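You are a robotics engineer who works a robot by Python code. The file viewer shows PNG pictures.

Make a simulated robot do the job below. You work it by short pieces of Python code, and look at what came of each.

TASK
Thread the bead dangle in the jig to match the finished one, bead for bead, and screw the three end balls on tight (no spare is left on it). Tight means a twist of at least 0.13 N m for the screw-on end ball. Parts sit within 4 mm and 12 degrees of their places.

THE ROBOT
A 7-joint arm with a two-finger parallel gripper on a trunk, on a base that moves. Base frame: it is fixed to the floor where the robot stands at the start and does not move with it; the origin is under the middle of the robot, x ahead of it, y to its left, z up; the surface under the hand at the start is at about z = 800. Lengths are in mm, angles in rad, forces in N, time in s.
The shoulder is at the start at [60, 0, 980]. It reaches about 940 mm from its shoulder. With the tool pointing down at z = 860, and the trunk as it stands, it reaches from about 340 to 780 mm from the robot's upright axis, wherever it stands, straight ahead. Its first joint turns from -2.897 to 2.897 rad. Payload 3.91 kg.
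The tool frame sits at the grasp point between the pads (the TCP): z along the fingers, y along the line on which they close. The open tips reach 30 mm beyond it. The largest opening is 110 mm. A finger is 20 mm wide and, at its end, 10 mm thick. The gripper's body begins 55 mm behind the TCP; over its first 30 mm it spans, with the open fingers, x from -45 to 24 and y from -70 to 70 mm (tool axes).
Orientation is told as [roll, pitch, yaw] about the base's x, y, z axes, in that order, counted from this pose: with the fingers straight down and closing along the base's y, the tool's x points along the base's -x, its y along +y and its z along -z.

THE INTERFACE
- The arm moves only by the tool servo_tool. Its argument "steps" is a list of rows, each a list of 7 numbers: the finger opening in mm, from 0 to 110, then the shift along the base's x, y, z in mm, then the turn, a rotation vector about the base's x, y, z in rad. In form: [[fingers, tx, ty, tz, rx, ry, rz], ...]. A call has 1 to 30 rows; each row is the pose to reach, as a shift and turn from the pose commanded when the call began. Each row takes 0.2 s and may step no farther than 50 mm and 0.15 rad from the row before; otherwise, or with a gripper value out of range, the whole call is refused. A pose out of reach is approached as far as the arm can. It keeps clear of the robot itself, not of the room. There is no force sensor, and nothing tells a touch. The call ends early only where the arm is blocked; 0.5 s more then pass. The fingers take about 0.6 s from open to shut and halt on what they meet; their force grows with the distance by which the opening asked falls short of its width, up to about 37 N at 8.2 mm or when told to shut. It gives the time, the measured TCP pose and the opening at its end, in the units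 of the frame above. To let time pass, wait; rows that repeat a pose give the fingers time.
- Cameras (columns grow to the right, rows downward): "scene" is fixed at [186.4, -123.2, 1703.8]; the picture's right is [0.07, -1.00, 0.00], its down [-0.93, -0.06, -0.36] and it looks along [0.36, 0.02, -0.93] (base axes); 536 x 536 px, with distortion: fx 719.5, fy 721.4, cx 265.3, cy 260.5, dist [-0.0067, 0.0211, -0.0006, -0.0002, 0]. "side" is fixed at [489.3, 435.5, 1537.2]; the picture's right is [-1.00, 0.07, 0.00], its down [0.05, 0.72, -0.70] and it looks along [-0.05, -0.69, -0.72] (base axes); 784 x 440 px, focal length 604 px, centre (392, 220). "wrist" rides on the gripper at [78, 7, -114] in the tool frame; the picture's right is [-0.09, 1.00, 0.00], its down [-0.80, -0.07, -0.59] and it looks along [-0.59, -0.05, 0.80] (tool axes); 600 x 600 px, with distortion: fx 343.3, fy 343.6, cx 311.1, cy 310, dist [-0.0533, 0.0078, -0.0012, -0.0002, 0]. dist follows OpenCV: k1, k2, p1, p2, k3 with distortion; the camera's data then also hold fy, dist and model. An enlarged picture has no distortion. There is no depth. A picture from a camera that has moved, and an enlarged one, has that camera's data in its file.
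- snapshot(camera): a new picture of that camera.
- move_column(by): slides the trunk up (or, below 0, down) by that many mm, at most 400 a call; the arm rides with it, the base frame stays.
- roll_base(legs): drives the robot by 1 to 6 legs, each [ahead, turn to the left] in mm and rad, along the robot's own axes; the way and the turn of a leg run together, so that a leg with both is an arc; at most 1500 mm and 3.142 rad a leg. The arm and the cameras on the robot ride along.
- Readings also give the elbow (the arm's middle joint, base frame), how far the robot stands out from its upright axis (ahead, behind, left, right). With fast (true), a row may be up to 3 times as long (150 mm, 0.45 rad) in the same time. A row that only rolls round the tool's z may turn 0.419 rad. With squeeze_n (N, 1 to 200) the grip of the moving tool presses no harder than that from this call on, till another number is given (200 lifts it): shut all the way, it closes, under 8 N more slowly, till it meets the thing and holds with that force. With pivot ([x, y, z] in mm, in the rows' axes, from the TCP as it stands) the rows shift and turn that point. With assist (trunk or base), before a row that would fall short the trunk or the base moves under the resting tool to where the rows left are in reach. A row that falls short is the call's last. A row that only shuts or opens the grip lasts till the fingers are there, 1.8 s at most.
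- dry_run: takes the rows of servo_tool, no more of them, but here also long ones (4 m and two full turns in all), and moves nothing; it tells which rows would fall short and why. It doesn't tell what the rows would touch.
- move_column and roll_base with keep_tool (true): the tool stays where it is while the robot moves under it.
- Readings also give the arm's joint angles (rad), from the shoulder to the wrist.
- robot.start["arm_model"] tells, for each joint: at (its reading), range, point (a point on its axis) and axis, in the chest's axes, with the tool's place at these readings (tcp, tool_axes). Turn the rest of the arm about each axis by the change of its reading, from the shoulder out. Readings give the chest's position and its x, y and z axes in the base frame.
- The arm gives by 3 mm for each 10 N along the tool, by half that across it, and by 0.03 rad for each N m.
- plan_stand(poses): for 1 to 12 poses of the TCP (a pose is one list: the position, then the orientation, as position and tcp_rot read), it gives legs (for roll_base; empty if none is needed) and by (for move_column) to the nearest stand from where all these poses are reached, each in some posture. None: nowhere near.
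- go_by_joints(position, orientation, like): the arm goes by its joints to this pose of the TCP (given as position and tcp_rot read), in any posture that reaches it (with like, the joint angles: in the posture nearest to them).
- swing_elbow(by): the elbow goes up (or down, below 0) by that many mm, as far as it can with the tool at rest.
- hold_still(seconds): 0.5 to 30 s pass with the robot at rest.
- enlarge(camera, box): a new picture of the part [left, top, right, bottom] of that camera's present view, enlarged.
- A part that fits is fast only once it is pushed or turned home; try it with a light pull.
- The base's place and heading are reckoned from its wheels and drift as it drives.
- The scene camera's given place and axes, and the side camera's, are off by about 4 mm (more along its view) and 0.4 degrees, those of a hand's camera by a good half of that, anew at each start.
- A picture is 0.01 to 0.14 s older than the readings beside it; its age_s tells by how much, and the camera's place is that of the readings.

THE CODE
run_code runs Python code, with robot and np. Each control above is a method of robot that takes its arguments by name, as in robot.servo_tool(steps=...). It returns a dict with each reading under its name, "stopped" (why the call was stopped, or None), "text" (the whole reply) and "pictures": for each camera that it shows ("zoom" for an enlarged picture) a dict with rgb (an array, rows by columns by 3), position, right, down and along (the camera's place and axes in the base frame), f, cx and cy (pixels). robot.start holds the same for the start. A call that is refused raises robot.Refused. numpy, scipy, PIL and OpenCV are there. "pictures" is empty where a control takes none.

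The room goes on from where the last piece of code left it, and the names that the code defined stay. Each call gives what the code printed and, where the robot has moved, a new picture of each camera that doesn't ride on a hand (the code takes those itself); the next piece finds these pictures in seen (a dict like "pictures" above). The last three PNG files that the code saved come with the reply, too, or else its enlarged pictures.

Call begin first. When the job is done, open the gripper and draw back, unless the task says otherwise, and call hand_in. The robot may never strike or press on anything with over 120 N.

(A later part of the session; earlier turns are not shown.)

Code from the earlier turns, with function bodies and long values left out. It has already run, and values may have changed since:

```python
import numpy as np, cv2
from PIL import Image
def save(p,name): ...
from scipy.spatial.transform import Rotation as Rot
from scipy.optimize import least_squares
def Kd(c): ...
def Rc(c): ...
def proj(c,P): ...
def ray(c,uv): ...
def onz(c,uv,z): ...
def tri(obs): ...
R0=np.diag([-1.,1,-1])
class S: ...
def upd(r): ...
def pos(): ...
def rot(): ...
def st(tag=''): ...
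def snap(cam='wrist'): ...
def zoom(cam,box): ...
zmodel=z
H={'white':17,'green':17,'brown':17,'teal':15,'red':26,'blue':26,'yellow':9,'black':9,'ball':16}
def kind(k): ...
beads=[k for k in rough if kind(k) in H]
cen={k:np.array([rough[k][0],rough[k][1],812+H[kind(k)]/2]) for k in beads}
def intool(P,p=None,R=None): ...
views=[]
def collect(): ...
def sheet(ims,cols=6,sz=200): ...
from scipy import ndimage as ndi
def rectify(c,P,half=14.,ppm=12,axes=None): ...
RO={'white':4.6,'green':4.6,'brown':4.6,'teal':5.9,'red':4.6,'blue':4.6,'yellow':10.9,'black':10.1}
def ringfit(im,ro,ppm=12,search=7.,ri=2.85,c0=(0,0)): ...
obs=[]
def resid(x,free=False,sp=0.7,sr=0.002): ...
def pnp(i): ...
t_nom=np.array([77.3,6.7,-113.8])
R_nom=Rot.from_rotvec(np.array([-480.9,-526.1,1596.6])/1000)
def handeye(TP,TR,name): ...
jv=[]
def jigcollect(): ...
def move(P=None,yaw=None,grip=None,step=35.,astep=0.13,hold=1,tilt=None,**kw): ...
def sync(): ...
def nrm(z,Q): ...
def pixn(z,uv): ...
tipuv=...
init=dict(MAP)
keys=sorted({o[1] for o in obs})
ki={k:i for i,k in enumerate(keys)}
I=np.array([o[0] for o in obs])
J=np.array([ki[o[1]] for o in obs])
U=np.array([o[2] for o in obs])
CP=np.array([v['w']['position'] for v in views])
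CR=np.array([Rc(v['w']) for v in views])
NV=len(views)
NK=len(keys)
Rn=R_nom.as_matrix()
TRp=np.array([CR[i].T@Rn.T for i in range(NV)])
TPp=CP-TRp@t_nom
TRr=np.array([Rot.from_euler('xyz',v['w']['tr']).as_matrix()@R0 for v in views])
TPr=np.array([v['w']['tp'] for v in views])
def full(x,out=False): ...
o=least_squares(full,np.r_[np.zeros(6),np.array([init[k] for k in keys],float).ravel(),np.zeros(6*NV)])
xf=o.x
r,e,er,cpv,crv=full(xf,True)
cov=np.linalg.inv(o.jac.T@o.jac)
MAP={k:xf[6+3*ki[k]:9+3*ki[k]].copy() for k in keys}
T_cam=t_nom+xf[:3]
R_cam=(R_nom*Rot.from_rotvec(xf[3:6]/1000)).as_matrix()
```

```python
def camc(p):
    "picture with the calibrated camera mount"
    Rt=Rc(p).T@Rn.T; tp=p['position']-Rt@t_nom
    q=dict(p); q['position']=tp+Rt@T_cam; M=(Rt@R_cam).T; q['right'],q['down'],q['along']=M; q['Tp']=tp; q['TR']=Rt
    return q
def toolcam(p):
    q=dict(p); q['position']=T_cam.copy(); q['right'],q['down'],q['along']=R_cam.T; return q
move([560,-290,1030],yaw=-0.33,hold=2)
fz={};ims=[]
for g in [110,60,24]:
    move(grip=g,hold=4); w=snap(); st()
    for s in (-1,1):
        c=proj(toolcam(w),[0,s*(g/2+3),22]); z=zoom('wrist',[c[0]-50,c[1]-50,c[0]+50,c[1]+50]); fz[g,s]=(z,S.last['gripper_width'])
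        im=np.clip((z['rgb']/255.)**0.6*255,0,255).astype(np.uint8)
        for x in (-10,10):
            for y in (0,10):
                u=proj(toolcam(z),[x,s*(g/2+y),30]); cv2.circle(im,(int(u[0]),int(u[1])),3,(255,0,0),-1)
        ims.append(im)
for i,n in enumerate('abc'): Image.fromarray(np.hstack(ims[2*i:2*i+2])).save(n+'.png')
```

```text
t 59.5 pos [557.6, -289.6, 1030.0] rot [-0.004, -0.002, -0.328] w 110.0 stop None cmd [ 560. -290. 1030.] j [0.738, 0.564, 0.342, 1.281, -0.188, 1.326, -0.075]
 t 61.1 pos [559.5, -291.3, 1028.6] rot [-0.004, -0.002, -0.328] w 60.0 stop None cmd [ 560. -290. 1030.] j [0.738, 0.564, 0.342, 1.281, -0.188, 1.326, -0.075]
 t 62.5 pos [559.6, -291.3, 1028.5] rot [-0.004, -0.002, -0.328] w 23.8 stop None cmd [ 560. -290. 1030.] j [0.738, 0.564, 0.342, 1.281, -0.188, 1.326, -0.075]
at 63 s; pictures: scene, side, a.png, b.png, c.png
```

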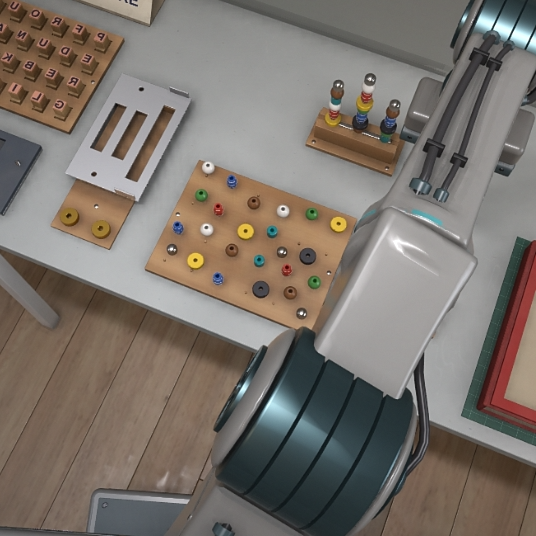

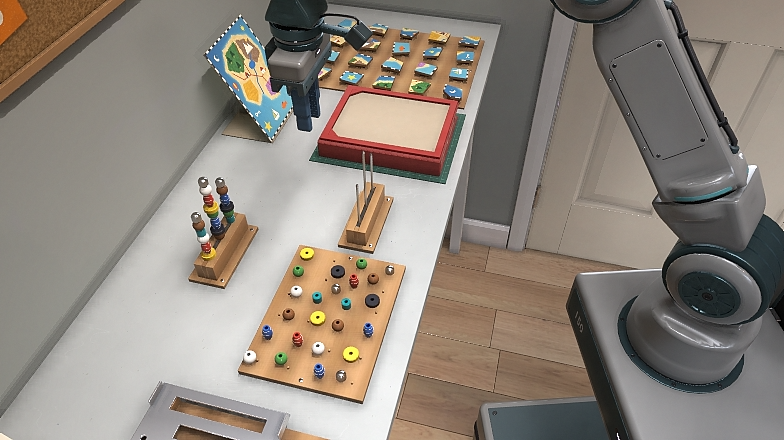

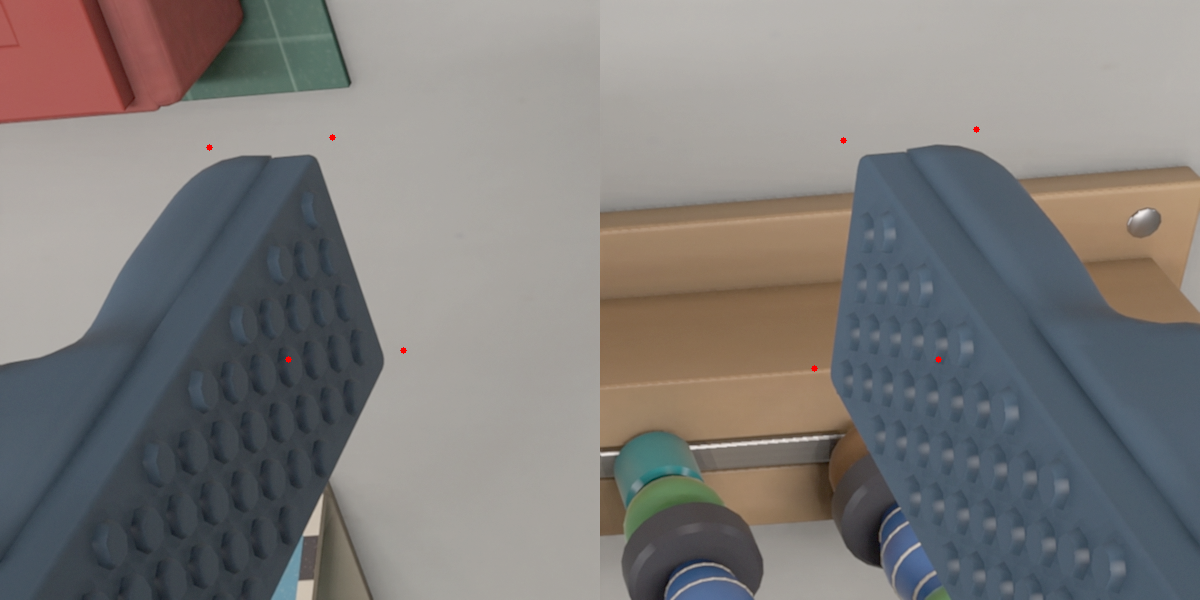

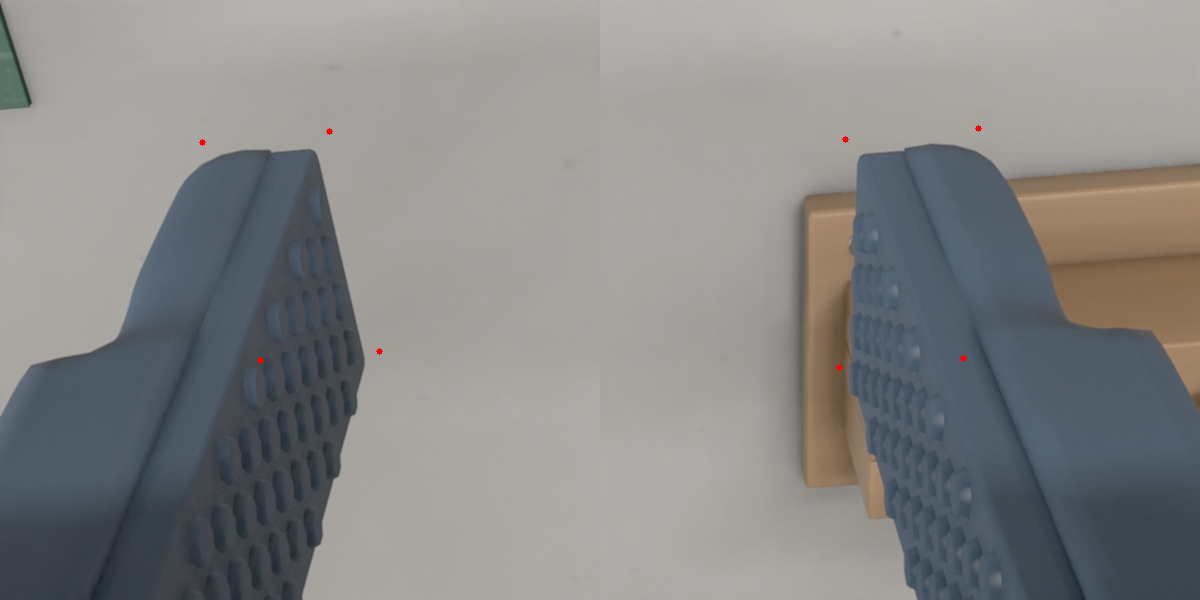

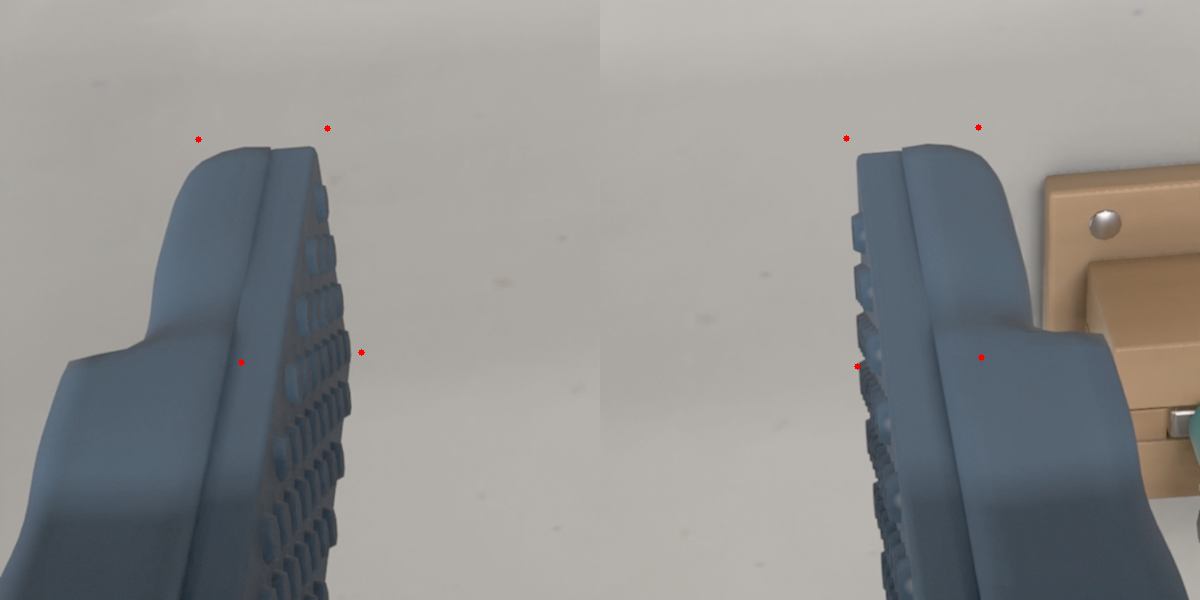

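```python
def shifted(z,dy):
    q=toolcam(z); q['position']=q['position']-[0,dy,0]; return q
for s,uvs in [(-1,{110:(316,155),60:(316,149.5),24:(316,146.5)}),(1,{110:(260,155.5),60:(258.5,154.5),24:(257.5,154)})]:
    print(s,tri([(shifted(fz[g,s][0],s*g/2),uv) for g,uv in uvs.items()]))
print(tri([(shifted(fz[g,-1][0],-g/2),uv) for g,uv in {110:(385,365),60:(365,366)}.items()]))
for s,uvs in [(-1,{110:(271,155.5),60:(271,150.5),24:(270.5,147.5)}),(1,{110:(307,150),60:(304.5,149),24:(302.5,148)})]:
    print(s,tri([(shifted(fz[g,s][0],s*g/2),uv) for g,uv in uvs.items()]))
# pad outline seen on the plane y=0.8
for uv in [(316,155),(385,365)]:
    o_,v_=ray(toolcam(fz[110,-1][0]),uv); print(o_+v_*(-55.8-o_[1])/v_[1])
for uv in [(260,155.5),(231,378)]:
    o_,v_=ray(toolcam(fz[110,1][0]),uv); print(o_+v_*(55.8-o_[1])/v_[1])
def vcam(i,p):
    q=dict(p); q['position']=cpv[i]; q['right'],q['down'],q['along']=crv[i]; return q
def ortho(c,P,half,ppm):
    n=int(2*half*ppm); g=(np.arange(n)-(n-1)/2)/ppm; A,B=np.meshgrid(g,g)
    Q=np.array(P)[None]+np.c_[-B.ravel(),-A.ravel(),np.zeros(n*n)]
    uv=proj(c,Q).astype(np.float32).reshape(n,n,2)
    return cv2.remap(c['rgb'],uv[...,0],uv[...,1],cv2.INTER_CUBIC)
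Image.fromarray(ortho(vcam(0,views[0]['w']),[550,-85,814],130,4)).save('a.png')
Image.fromarray(ortho(vcam(6,views[6]['w']),[550,-85,814],130,4)).save('b.png')
ims=[]
for k in ['ball1','ball2','ball3']:
    L=[rectify(vcam(i,v['z'][k]),cen[k]*[1,1,0]+[-1.5,-2.5,820],half=14) for i,v in enumerate(views) if k in v['z']][:8]
    L+= [np.zeros_like(L[0])]*(8-len(L)); ims+=L
Image.fromarray(sheet(ims,cols=8,sz=168)).save('c.png')
```

```text
-1 (array([ 9.68, -0.78, 27.75]), [0.01, 0.02, 0.01])
1 (array([ 9.61,  0.73, 27.99]), [0.02, 0.01, 0.03])
(array([-9.58, -0.73, 27.25]), [0.0, 0.0])
-1 (array([10.06, -4.15, 27.44]), [0.04, 0.05, 0.03])
1 (array([ 9.92,  4.08, 27.66]), [0.04, 0.02, 0.06])
[  9.67 -55.8   27.78]
[ -9.67 -55.8   27.41]
[ 9.5  55.8  28.18]
[-9.8  55.8  28.04]
at 63 s; pictures: a.png, b.png, c.png
```

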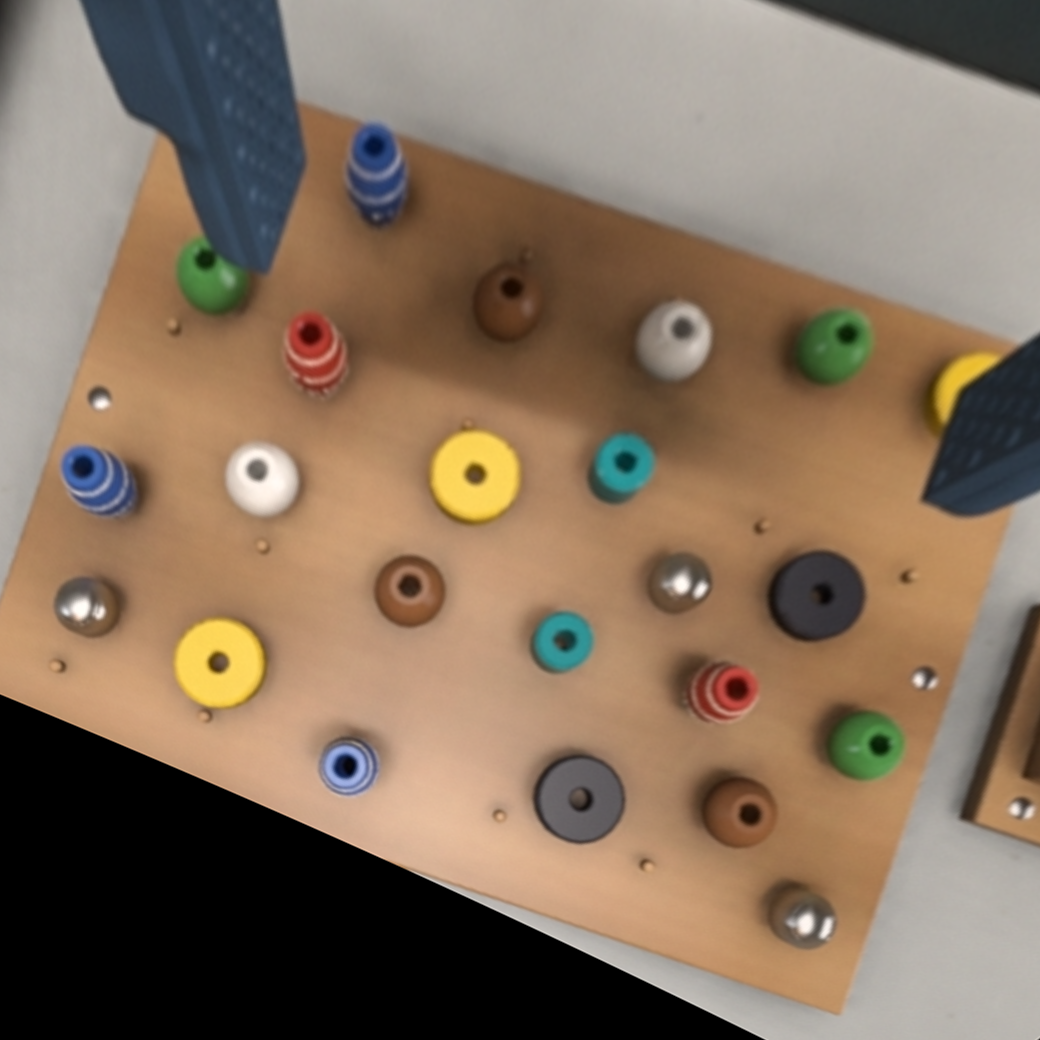

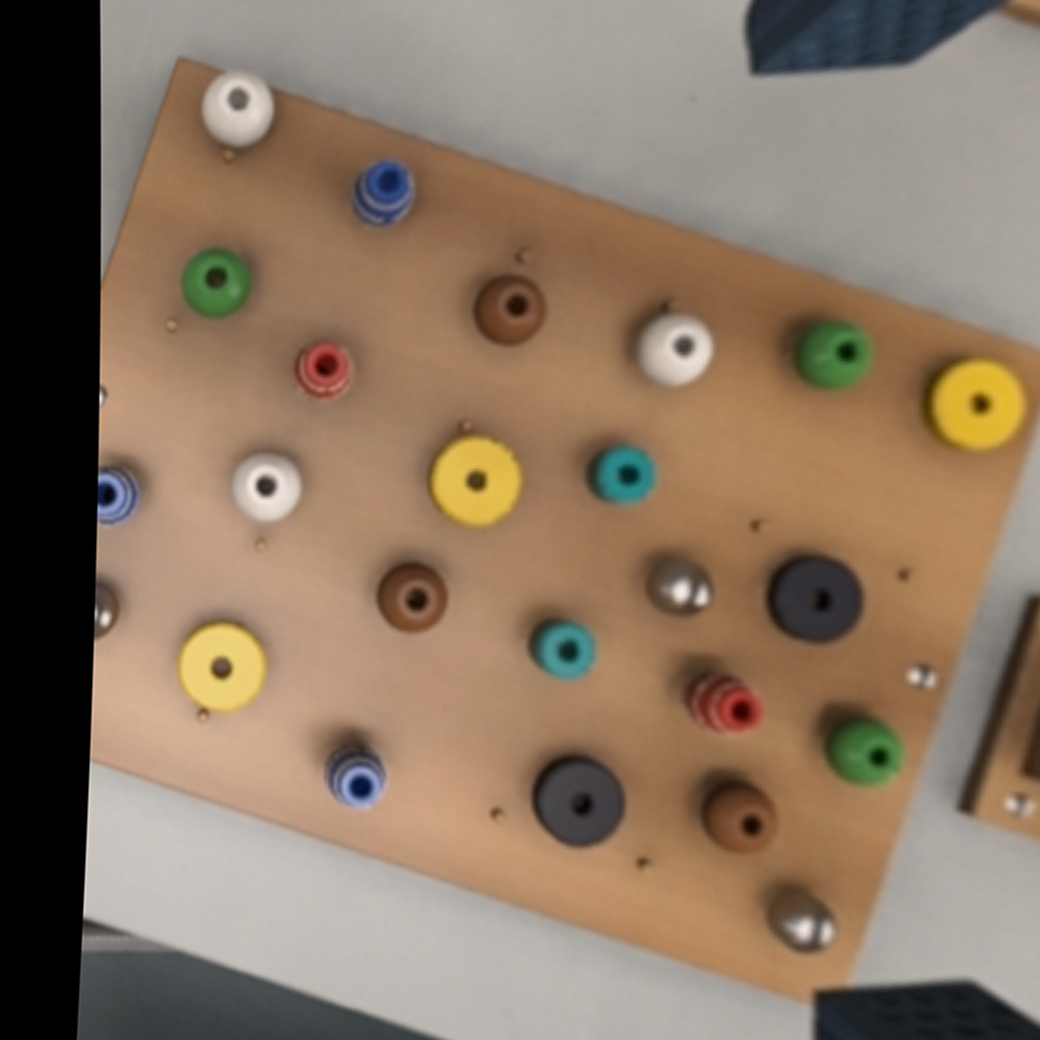

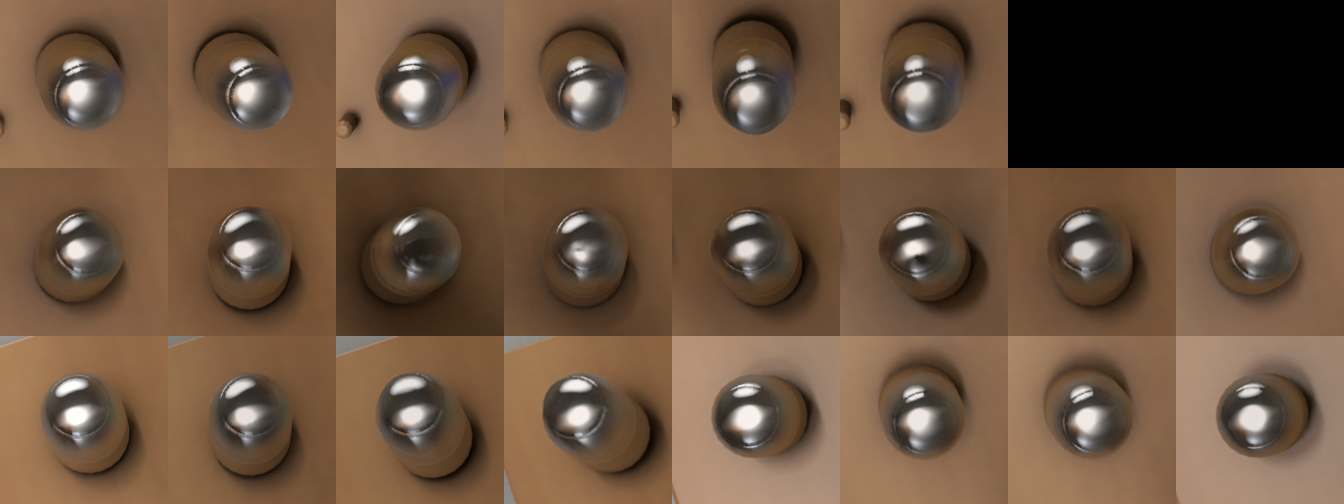

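```python
move([550,-90,1030],yaw=-0.33,grip=110)
n0=len(views)
for P,tl in [([545,-60,950],[0.5,0]),([545,-110,950],[-0.5,0]),([520,-85,940],[0,-0.5]),([500,-85,950],[0,0.4]),([545,-70,940],[0.45,-0.2]),([545,-100,940],[-0.45,-0.2])]:
    move(P,tilt=tl,hold=3); v=collect(); st(len(v['z']))
move([550,-90,960],tilt=[0,0])
for i,v in enumerate(views):
    if i<n0: continue
    for k,z in v['z'].items():
        if kind(k)=='ball': continue
        im=rectify(z,MAP[k],half=18); p,s=ringfit(im,RO[kind(k)],search=4.)
        if s>1.15: obs.append((i,k,nrm(z,MAP[k]+[p[0],p[1],0]),s,p))
I=np.array([o[0] for o in obs]); J=np.array([ki[o[1]] for o in obs]); U=np.array([o[2] for o in obs])
CP=np.array([v['w']['position'] for v in views]); CR=np.array([Rc(v['w']) for v in views]); NV=len(views)
TRp=np.array([CR[i].T@Rn.T for i in range(NV)]); TPp=CP-TRp@t_nom
TRr=np.array([Rot.from_euler('xyz',v['w']['tr']).as_matrix()@R0 for v in views]); TPr=np.array([v['w']['tp'] for v in views])
o=least_squares(full,np.r_[xf,np.zeros(6*(NV-n0))])
xg=o.x; r,e,er,cpv,crv=full(xg,True); cov=np.linalg.inv(o.jac.T@o.jac)
print('mount',xg[:6],'sd',np.sqrt(np.diag(cov))[:6],'rms',r.std(),'pic',e.std(0),'read',er.std(0))
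for k in ['yellow2','tL','tM','tR']: print(k,xg[6+3*ki[k]:9+3*ki[k]])
```

```text
15 t 65.6 pos [545.7, -60.5, 951.4] rot [0.472, 0.155, -0.287] w 109.8 stop None cmd [545. -60. 950.] j [0.712, 0.517, 0.534, 1.723, 0.258, 1.094, -0.031]
11 t 67.9 pos [546.1, -110.7, 950.8] rot [-0.483, -0.158, -0.286] w 109.8 stop None cmd [ 545. -110.  950.] j [0.155, 0.41, 0.164, 1.824, -0.684, 1.026, 0.721]
20 t 69.8 pos [520.4, -86.0, 941.3] rot [0.171, -0.476, -0.375] w 109.8 stop None cmd [520. -85. 940.] j [0.681, 0.194, 0.49, 2.21, 0.033, 0.267, 0.084]
11 t 71.9 pos [501.3, -87.6, 950.4] rot [-0.136, 0.372, -0.353] w 109.8 stop None cmd [500. -85. 950.] j [0.443, 0.515, 0.382, 1.649, -0.218, 1.415, 0.333]
17 t 73.8 pos [543.6, -70.8, 941.1] rot [0.479, -0.045, -0.34] w 109.8 stop None cmd [545. -70. 940.] j [0.806, 0.449, 0.59, 1.873, 0.316, 0.838, -0.152]
13 t 75.9 pos [545.4, -101.3, 939.4] rot [-0.383, -0.331, -0.26] w 109.8 stop None cmd [ 545. -100.  940.] j [0.11, 0.333, 0.099, 1.974, -0.742, 0.754, 0.84]
mount [-0.83  0.58  1.71 -2.83 -1.97  0.68] sd [0.16 0.14 0.4  0.39 0.59 0.71] rms 0.07148548812370982 pic [0.46 0.49 0.62 0.6  0.6  0.96] read [0.71 0.56 0.74 0.83 0.88 0.98]
yellow2 [560.05 -73.28 817.01]
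tL [ 494.5  -236.55  921.23]
tM [ 482.36 -272.48  955.56]
tR [ 470.14 -308.56  921.25]
at 77 s; pictures: scene, side, 460_zoom.png, 461_zoom.png, 462_zoom.png
```

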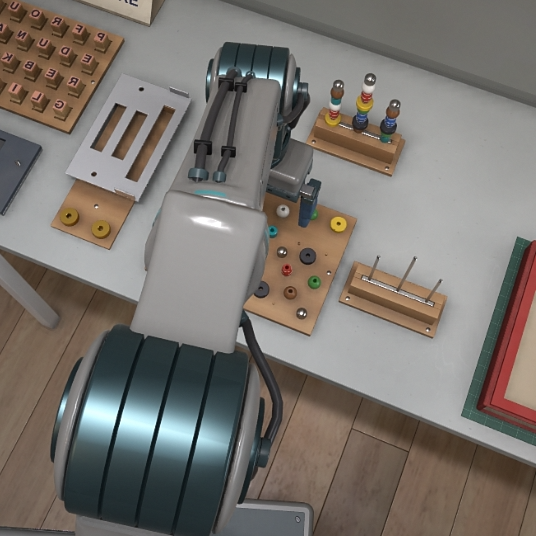

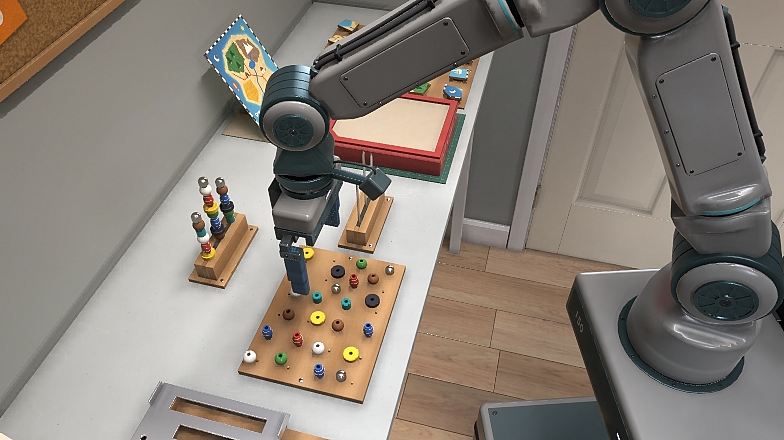

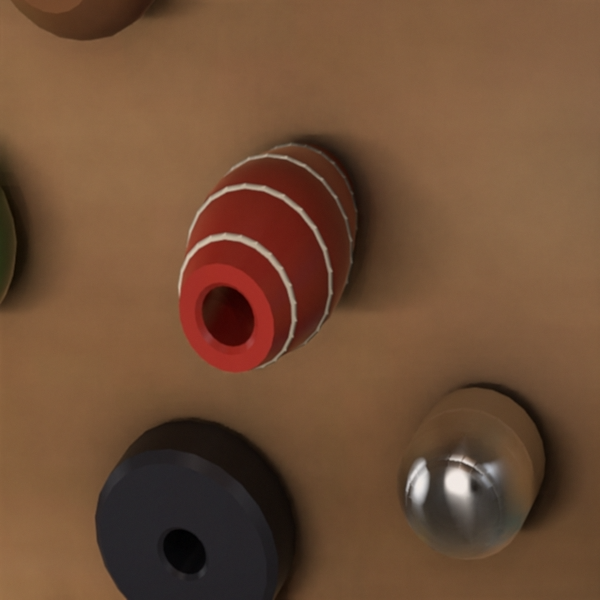

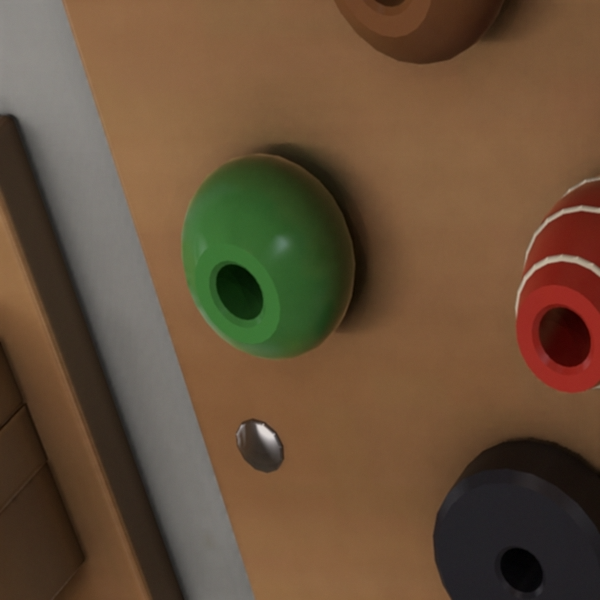

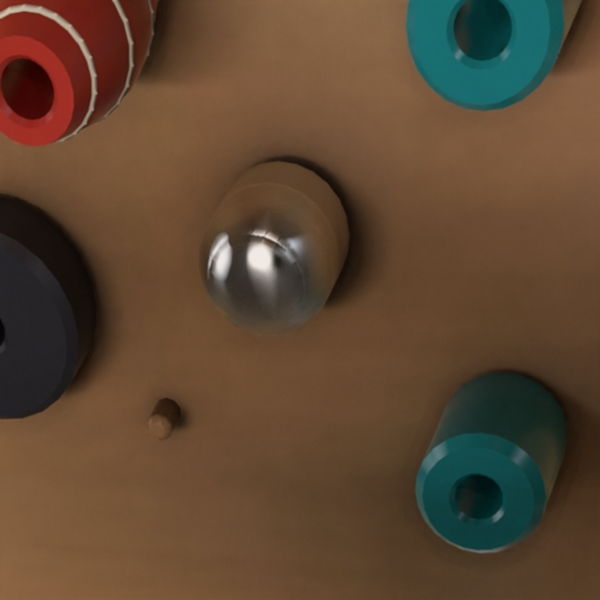

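```python
MAP={k:xg[6+3*ki[k]:9+3*ki[k]].copy() for k in keys}
T_cam=t_nom+xg[:3]; R_cam=(R_nom*Rot.from_rotvec(xg[3:6]/1000)).as_matrix()
ims=[]
for v in jv[:4]:
    for k,z in zip(['tL','tM','tR'],v['z']):
        c=vcam(v['vi'],z); d=MAP[k]-c['position']; a=np.r_[d[:2],0]; a/=np.linalg.norm(a); b=np.cross([0,0,1],a)
        im=rectify(c,MAP[k],half=5,ppm=30,axes=(b,-a)); print(k,'tan',np.linalg.norm(d[:2])/-d[2])
        for g in range(-4,5): im[150+30*g-1:150+30*g+1,::10]=(255,0,0)
        ims.append(im)
Image.fromarray(sheet(ims,cols=4,sz=300)).save('a.png')
zm=camc(zmodel); Pm=np.array([711.5,-218,900.]); d=Pm-zm['position']; a=np.r_[d[:2],0]; a/=np.linalg.norm(a); b=np.cross(a,[0,0,1])
im=rectify(zm,Pm,half=75,ppm=8,axes=(b,np.array([0,0,-1.])))
for zz in range(830,976,10):
    y=int(600-(zz-900)*8); im[y,::6]=(255,255,0); cv2.putText(im,str(zz),(5,y-3),0,0.5,(255,255,0),1)
Image.fromarray(im).save('b.png'); print(zm['position'])
# block top by its corners
print(tri([(vcam(jv[0]['vi'],jv[0]['all']),(502,226)),(vcam(jv[3]['vi'],jv[3]['all']),((1125-900)*4/3,91*4/3)),(vcam(jv[6]['vi'],jv[6]['all']),((1009-900)*4/3,(610-450)*4/3))]))
print(tri([(vcam(jv[0]['vi'],jv[0]['all']),(502,256)),(vcam(jv[3]['vi'],jv[3]['all']),((1126-900)*4/3,91*4/3)),(vcam(jv[6]['vi'],jv[6]['all']),((1017-900)*4/3,(594-450)*4/3))]))
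```

```text
tL tan 0.3559292211038781
tM tan 0.4003666126879876
tR tan 0.40424984804711955
tL tan 0.47379644367577134
tM tan 0.5750049077691001
tR tan 0.5495335972108475
tL tan 0.25014456819412323
tM tan 0.44417206383348945
tR tan 0.5291689148906995
tL tan 0.35188559592508484
tM tan 0.6438827105800552
tR tan 0.7216510654422721
[ 497.64 -132.17 1027.14]
(array([ 496.43, -226.56,  839.54]), [2.24, 3.92, 1.79])
(array([ 500.33, -227.74,  840.89]), [0.15, 0.29, 0.22])
at 77 s; pictures: a.png, b.png
```

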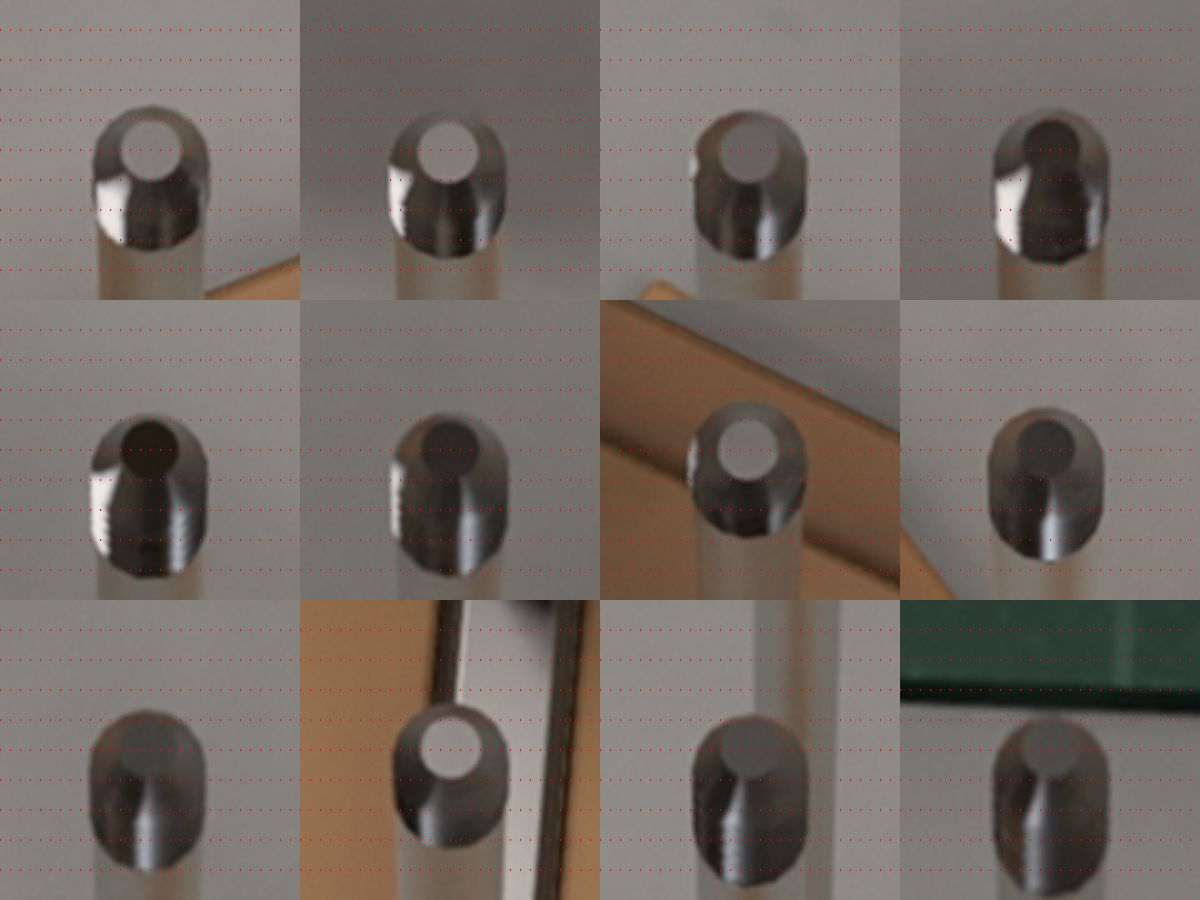

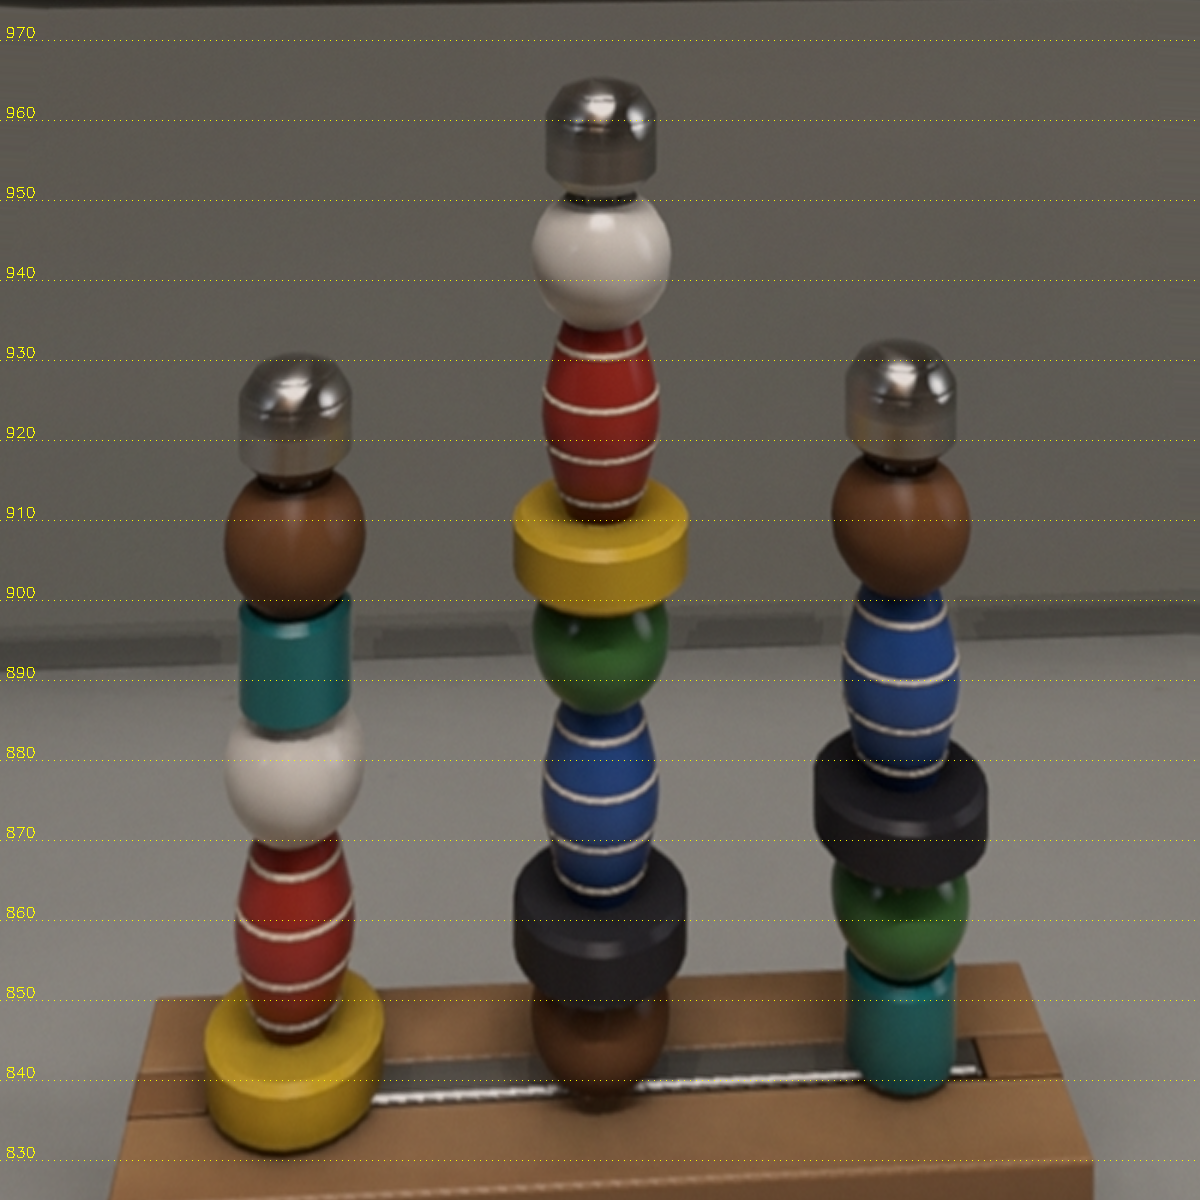

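```python
ZB=810.0
DIA={'white':17.6,'green':17.2,'brown':17.4,'teal':14,'red':14.6,'blue':14.6,'yellow':23,'black':22,'ball':14}
TIPZ={'white':2.5,'green':2.5,'brown':2.5,'teal':2.0,'red':5,'blue':5,'yellow':1.2,'black':1.2,'ball':2.0}
stubs=[np.array([550-(v-519.5)/4,-85-(u-519.5)/4]) for u,v in [(173,326),(263,547),(57,666),(205,716),(499,815),(645,864),(760,526),(907,576),(467,425),(524,255),(229,156),(669,305)]]
screws=[np.array([550-(v-519.5)/4,-85-(u-519.5)/4]) for u,v in [(99,398),(923,678)]]
for k,dd in [('ball1',(-.8,-.2)),('ball2',(-.6,.4)),('ball3',(-.2,-.3))]: MAP[k]=np.r_[cen[k][:2]+[-1.5,-2.5]+np.array(dd),824.]
onboard=set(beads)
def clearance(k,yaw,op):
    a=np.array([np.cos(yaw),np.sin(yaw)]); b=np.array([-a[1],a[0]]); best=99
    ob=[(MAP[j][:2],DIA[kind(j)]/2 if j in onboard else 1.8,j in onboard and H[kind(j)]>20) for j in beads if j!=k]+[(s,1.8,False) for s in stubs]+[(s,2.5,False) for s in screws]
    for p,r_,tall in ob:
        d=p-MAP[k][:2]; x=abs(d@a); y=abs(d@b); th=15 if tall else 11
        dx=max(x-10,0); dy=max(y-(op/2+th),DIA[kind(k)]/2-y,0)
        best=min(best,np.hypot(dx,dy)-r_)
    return best
def bestyaw(k,op,pref=-1.38):
    ys=np.arange(-2.0,1.0,0.05); c=np.array([clearance(k,y,op) for y in ys])
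    i=np.argmax(np.minimum(c,5)-0.5*abs(ys-pref)); return float(ys[i]),float(c[i])
for k in beads: print(k,np.round(bestyaw(k,DIA[kind(k)]+8),2),end='; ')
def posecam(p,tp,tr):
    q=dict(p); q['position']=tp+tr@T_cam; q['right'],q['down'],q['along']=(tr@R_cam).T; return q
def zoomat(w,P,h=50):
    c=np.clip(proj(w,P),h,600-h); x,y=int(round(c[0])),int(round(c[1])); return zoom('wrist',[x-h,y-h,x+h,y+h])
def tipfit(c,P,search=2.5):
    d=P-c['position']; a=np.r_[d[:2],0]; t=np.linalg.norm(a)/-d[2]; a/=np.linalg.norm(a); b=np.cross([0,0,1],a)
    ppm=20; im=rectify(c,P,half=9,ppm=ppm,axes=(b,-a)); m=(im.shape[0]-1)/2
    L=cv2.GaussianBlur(np.log(im.astype(np.float32).mean(2)+12),(0,0),1.5); gx=cv2.Sobel(L,cv2.CV_32F,1,0)/8; gy=cv2.Sobel(L,cv2.CV_32F,0,1)/8
    pts=[]
    for th in np.linspace(0,2*np.pi,30,endpoint=False): pts.append((np.cos(th),np.sin(th),np.cos(th),np.sin(th),0))
    for th in np.linspace(np.pi,2*np.pi,22): pts.append((1.93*np.cos(th),1.93*np.sin(th)+1.35*t,np.cos(th),np.sin(th),0))
    for th in np.linspace(0,np.pi,22): pts.append((1.9*np.cos(th),1.9*np.sin(th)+4.0*t,np.cos(th),np.sin(th),1))
    for y in np.linspace(1.35*t,4*t,6): pts+=[(1.93,y,1,0,0),(-1.93,y,-1,0,0)]
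    pts=np.array(pts)
    def sc(cx,cy):
        x=m+(np.atleast_1d(cx)[:,None]+pts[:,0])*ppm; y=m+(np.atleast_1d(cy)[:,None]+pts[:,1])*ppm
        g=ndi.map_coordinates(gx,[y,x],order=1)*pts[:,2]+ndi.map_coordinates(gy,[y,x],order=1)*pts[:,3]
        g=np.where(pts[:,4]>0,np.maximum(g,-0.4*g),abs(g)); return np.tanh(g/0.04).mean(1)
    g=np.arange(-search,search+.01,0.05); X,Y=np.meshgrid(g,g); s=sc(X.ravel(),Y.ravel()); i=s.argmax(); x,y=X.ravel()[i],Y.ravel()[i]
    for p in pts[::2]: cv2.circle(im,(int(round(m+(x+p[0])*ppm)),int(round(m+(y+p[1])*ppm))),1,(255,0,255),-1)
    return P+x*b-y*a,s[i],im
def beadfit(c,P,kd,search=3.5,c0=(0,0)):
    im=rectify(c,P,half=16); p,s=ringfit(im,RO[kd],search=search,c0=c0); m=(im.shape[0]-1)/2
    for r_ in p[2:]: cv2.circle(im,(int((m+p[0]*12)*16),int((m+p[1]*12)*16)),int(r_*12*16),(255,0,255),1,cv2.LINE_AA,4)
    return np.array(P)+[p[0],p[1],0],s,im
def hidden(P,tp,tr,op,margin=4,held=None):
    "is the sight line to P blocked by fingers, palm or the held bead?"
    Q=(P-tp)@tr; ts=np.linspace(0.3,1,140)[:,None]; L=T_cam+(Q-T_cam)*ts
    x,y,z=L.T; y=abs(y)
    h=((abs(x)<10+margin)&(y>op/2-margin)&(y<op/2+np.where(z>12,10,17)+margin)&(z<30+margin)).any()
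    h|=((x<24+margin)&(z<-55+margin)&(y<70)).any()
    if held is not None:
        c,r_,hh=held; h|=((np.hypot(L[:,0]-c[0],L[:,1]-c[1])<r_+margin*.6)&(z>c[2])&(z<c[2]+hh)).any()
    return h
DBG=[]
def locate(feats,held=None,nmax=4,must=()):
    w=camc(snap()); tp0,tr0=w['Tp'],w['TR']; tpr=pos(); trr=rot().as_matrix()@R0; ob=[]
    for k in feats:
        if len(ob)>=nmax: break
        P=MAP[k]; uv=proj(w,P); istip=k in('tL','tM','tR')
        if min(uv)<45 or max(uv)>555 or (k not in must and hidden(P,tp0,tr0,S.last['gripper_width'],3 if istip else 7,held)): continue
        z=camc(zoomat(w,P))
        Q,s,im=tipfit(z,P) if istip else beadfit(z,P,kind(k))
        ok=s>(0.42 if istip else 1.1)
        cv2.putText(im,'%s %.2f'%(k,s),(5,28),0,0.9,(255,255,0) if ok else (255,0,0),2); DBG.append(im)
        if ok: ob.append((k,nrm(z,Q)))
    def f(x,out=False):
        tp=tp0+x[:3]; tr=Rot.from_rotvec(x[3:]/1000).as_matrix()@tr0; r=[]
        for k,u in ob:
            X=(MAP[k]-tp-tr@T_cam)@(tr@R_cam); r+=list((X[:2]/X[2]-u)*X[2])
        if out: return tp,tr,np.array(r)
        rr=np.array(r)/0.08; rr=np.sign(rr)*np.sqrt(8*(np.sqrt(1+rr**2/4)-1))
        return np.r_[rr,x/[.55,.55,.55,.8,.8,1],(tp-tpr)/.75,Rot.from_matrix(tr@trr.T).as_rotvec()*1000/1.2]
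    x=least_squares(f,np.zeros(6)).x; tp,tr,r=f(x,True)
    return dict(p=tp,R=tr,res=r,used=[k for k,_ in ob],w=w,dx=x,cmd=S.cp.copy())
def tiltof(tr): return np.cross(tr[:,2],[0,0,-1.])[:2]   # rotation that makes the tool upright
def rep(tag,L): print(tag,'p',L['p'],'p-cmd',L['p']-L['cmd'],'tilt mrad',tiltof(L['R'])*1000,'used',L['used'],'maxres',np.abs(L['res']).max().round(2) if len(L['res']) else None)
def dbg(name='c.png',cols=6,sz=220):
    if DBG: Image.fromarray(sheet(DBG[-36:],cols=cols,sz=sz)).save(name)
    DBG.clear()
def nearfeats(k):
    o_=[j for j in onboard if kind(j)!='ball' and j!=k]; o_.sort(key=lambda j:np.linalg.norm(MAP[j][:2]-MAP[k][:2])); return ([k] if kind(k)!='ball' and k in onboard else [])+o_
k='teal1'; op=DIA[kind(k)]+8; yw,cl=bestyaw(k,op); print('\n',yw,cl)
move([*MAP[k][:2],900],yaw=yw,grip=op)
move([*MAP[k][:2],870],hold=2); L=locate(nearfeats(k)); rep('hover',L); print(MAP[k])
for dx in ([1,0,0],[0,1,0],[-.5,-.5,0],[-.5,-.5,0],[0,0,-1]):
    move(S.cp+dx,hold=2); L=locate(nearfeats(k)); rep(str(dx),L)
save(L['w'],'a.png'); dbg()
```

```text
white1 [-0.4   5.04]; blue1 [-1.4 10.2]; brown1 [-0.55  5.25]; white2 [-0.25  5.13]; green1 [-1.4 12.5]; yellow1 [-1.4 15.4]; green2 [-1.3  1.6]; red1 [0.1  5.98]; yellow2 [-0.5   2.13]; teal1 [-1.95  2.52]; black1 [-1.8   2.72]; blue2 [-0.6   5.41]; white3 [-0.45  2.75]; brown2 [-1.1   5.71]; teal2 [-1.4   5.52]; red2 [-0.35  5.7 ]; green3 [-1.3   3.72]; yellow3 [0.25 2.68]; blue3 [-1.4   7.97]; black2 [-1.55  5.04]; brown3 [-0.2   3.69]; ball1 [-1.05  0.63]; ball2 [0.65 2.64]; ball3 [-1.95  5.63]; 
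 -1.95 2.5164613650449787
hover p [ 562.05 -110.94  871.55] p-cmd [ 0.72 -2.11  1.55] tilt mrad [ 3.18 -6.07] used ['teal1', 'yellow2', 'teal2', 'brown1'] maxres 0.08
[ 561.34 -108.83  822.87]
[1, 0, 0] p [ 563.26 -110.89  870.94] p-cmd [ 0.93 -2.06  0.94] tilt mrad [ 2.96 -6.78] used ['teal1', 'yellow2', 'teal2', 'brown1'] maxres 0.13
[0, 1, 0] p [ 562.5  -109.56  871.11] p-cmd [ 0.17 -1.73  1.11] tilt mrad [ 4.56 -7.49] used ['teal1', 'yellow2', 'brown1', 'brown2'] maxres 0.12
[-0.5, -0.5, 0] p [ 562.47 -109.66  870.83] p-cmd [ 0.63 -1.33  0.83] tilt mrad [ 4.36 -7.65] used ['teal1', 'yellow2', 'brown1', 'brown2'] maxres 0.09
[-0.5, -0.5, 0] p [ 561.51 -110.8   870.76] p-cmd [ 0.17 -1.96  0.76] tilt mrad [ 3.82 -6.5 ] used ['teal1', 'yellow2', 'teal2', 'brown1'] maxres 0.1
[0, 0, -1] p [ 562.11 -110.65  870.26] p-cmd [ 0.77 -1.82  1.26] tilt mrad [ 3.92 -6.26] used ['teal1', 'yellow2', 'teal2', 'brown1'] maxres 0.07
at 85 s; pictures: scene, side, a.png, c.png
```

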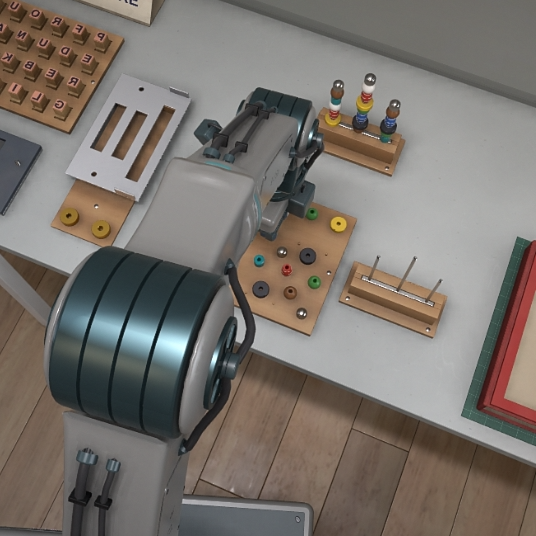

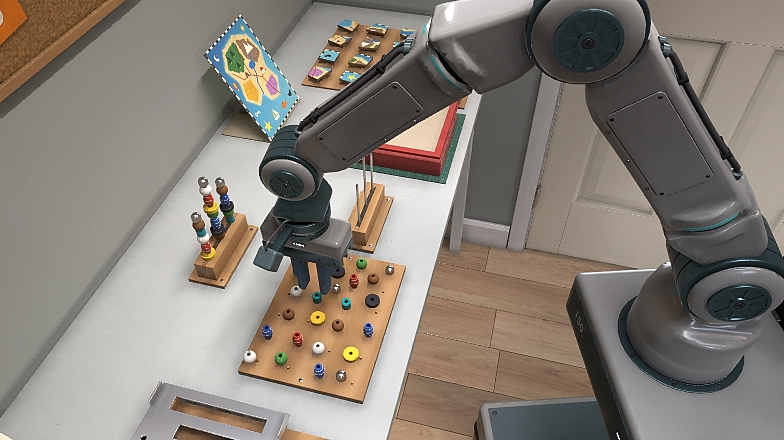

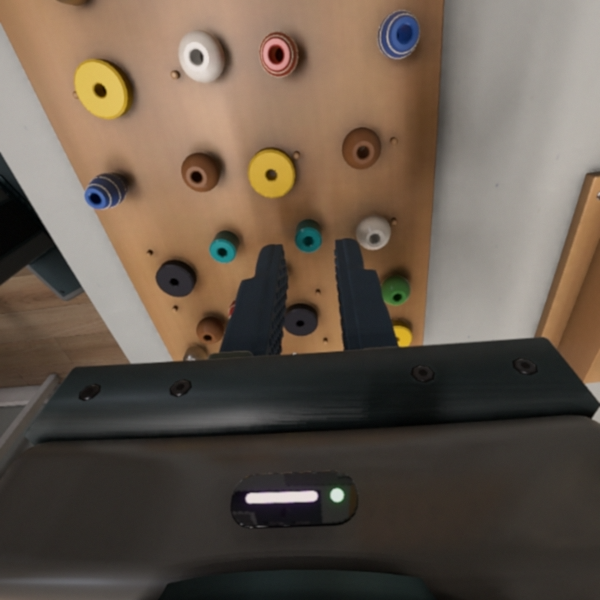

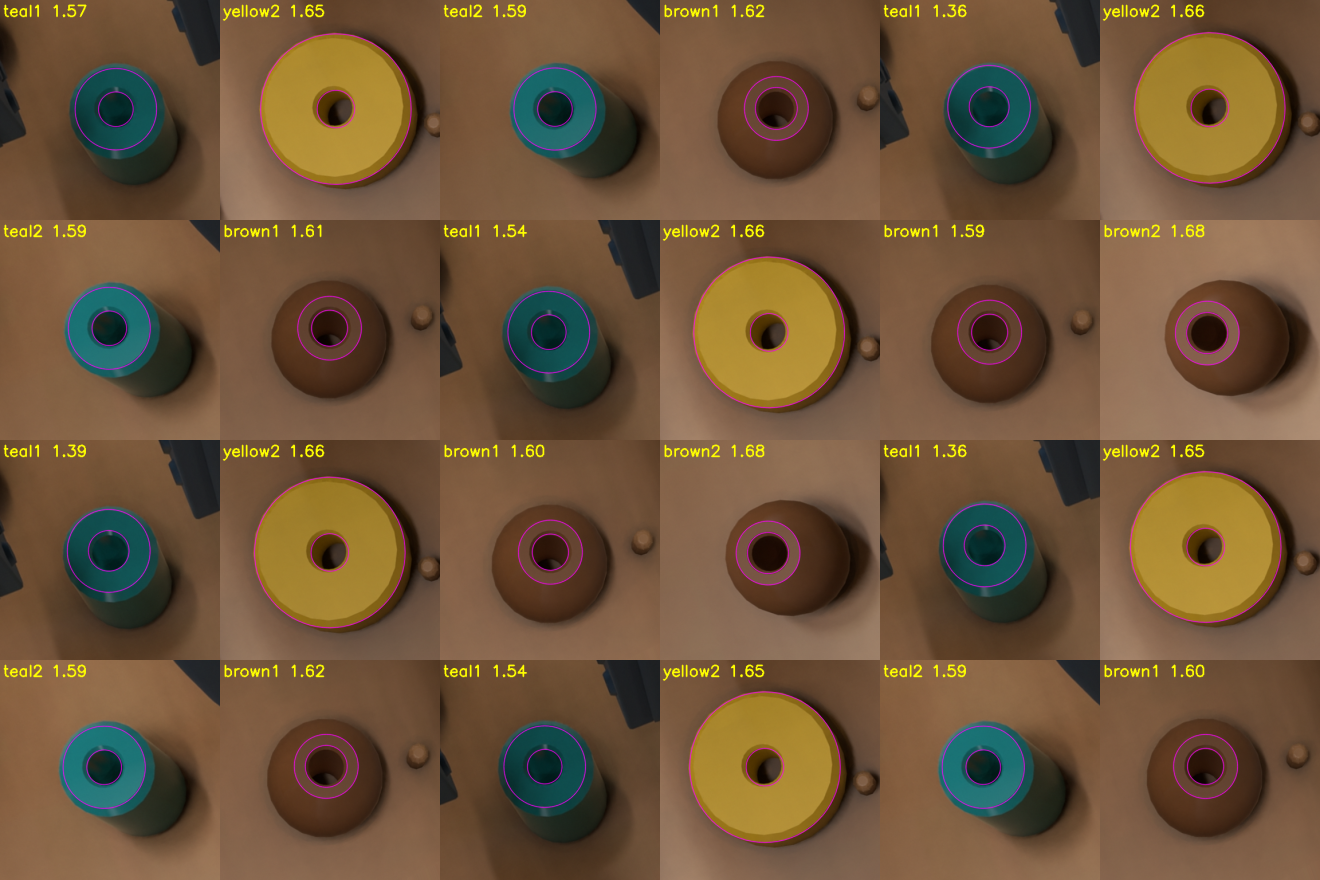

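```python
DIA.update(yellow=21.8,black=21.6); HH={'white':15,'green':15,'brown':15,'teal':13,'red':24,'blue':24,'yellow':7.2,'black':7.9,'ball':14}
def goto_rel(L,target,level=True,**kw):
    "move so that the TCP (as seen in L) gets to target"
    move(S.cp+np.array(target)-L['p']-(S.cp-L['cmd']),tilt=S.tilt+tiltof(L['R']) if level else None,**kw)
def heldfit(kd,ztop,guess=(0,0),search=2.5):
    P=np.array([guess[0],guess[1],ztop]); w=toolcam(snap()); z=toolcam(zoomat(w,P)); S.hz=z
    Q,s,im=beadfit(z,P,kd,search=search); cv2.putText(im,'held %.2f'%s,(5,28),0,0.9,(0,255,0),2); DBG.append(im); return Q,s
def approach(k,L):
    kd=kind(k); zt=ZB+TIPZ[kd]+29.8
    goto_rel(L,[*MAP[k][:2],868],hold=1)
    move(S.cp+[0,0,zt+5-868],step=12,hold=2); L=locate(nearfeats(k),must=(k,)); rep('low',L)
    goto_rel(L,[*MAP[k][:2],zt],step=3,hold=2); L=locate(nearfeats(k),must=(k,)); rep('at',L)
    e=np.r_[MAP[k][:2],zt]-L['p']; print('err',e)
    if np.abs(e).max()>0.5:
        goto_rel(L,[*MAP[k][:2],zt],level=False,hold=2); L=locate(nearfeats(k),must=(k,)); rep('at2',L)
    return L
def close(k,L,force=14):
    kd=kind(k); Q0=(MAP[k]-L['p'])@L['R']
    move(grip=0,hold=5,squeeze_n=force); print('width',S.last['gripper_width'])
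    Q,s=heldfit(kd,Q0[2],Q0[:2]); print('in tool before',Q0,'after',Q,s)
    S.held=dict(k=k,kd=kd,top=Q,R=L['R']); return Q
L=approach(k,L); save(L['w'],'a.png')
Q=close(k,L); save(S.hz,'b.png'); dbg()
```

```text
low p [ 560.58 -109.16  846.2 ] p-cmd [ 0.02 -2.15  0.66] tilt mrad [-6.24  2.17] used ['teal1', 'yellow2', 'brown1', 'brown2'] maxres 0.11
at p [ 561.08 -108.28  841.39] p-cmd [-0.24 -1.59  0.25] tilt mrad [2.06 2.94] used ['teal1', 'yellow2', 'brown1', 'brown2'] maxres 0.05
err [ 0.25 -0.55  0.41]
at2 p [ 561.15 -109.31  842.49] p-cmd [-0.42 -2.07  0.94] tilt mrad [3.88 3.05] used ['teal1', 'yellow2', 'brown1', 'brown2'] maxres 0.06
width 13.6
in tool before [ 0.56 -0.08 19.62] after [ 0.39  0.01 19.62] 1.1025435013018325
at 90 s; pictures: scene, side, a.png, b.png, c.png
```

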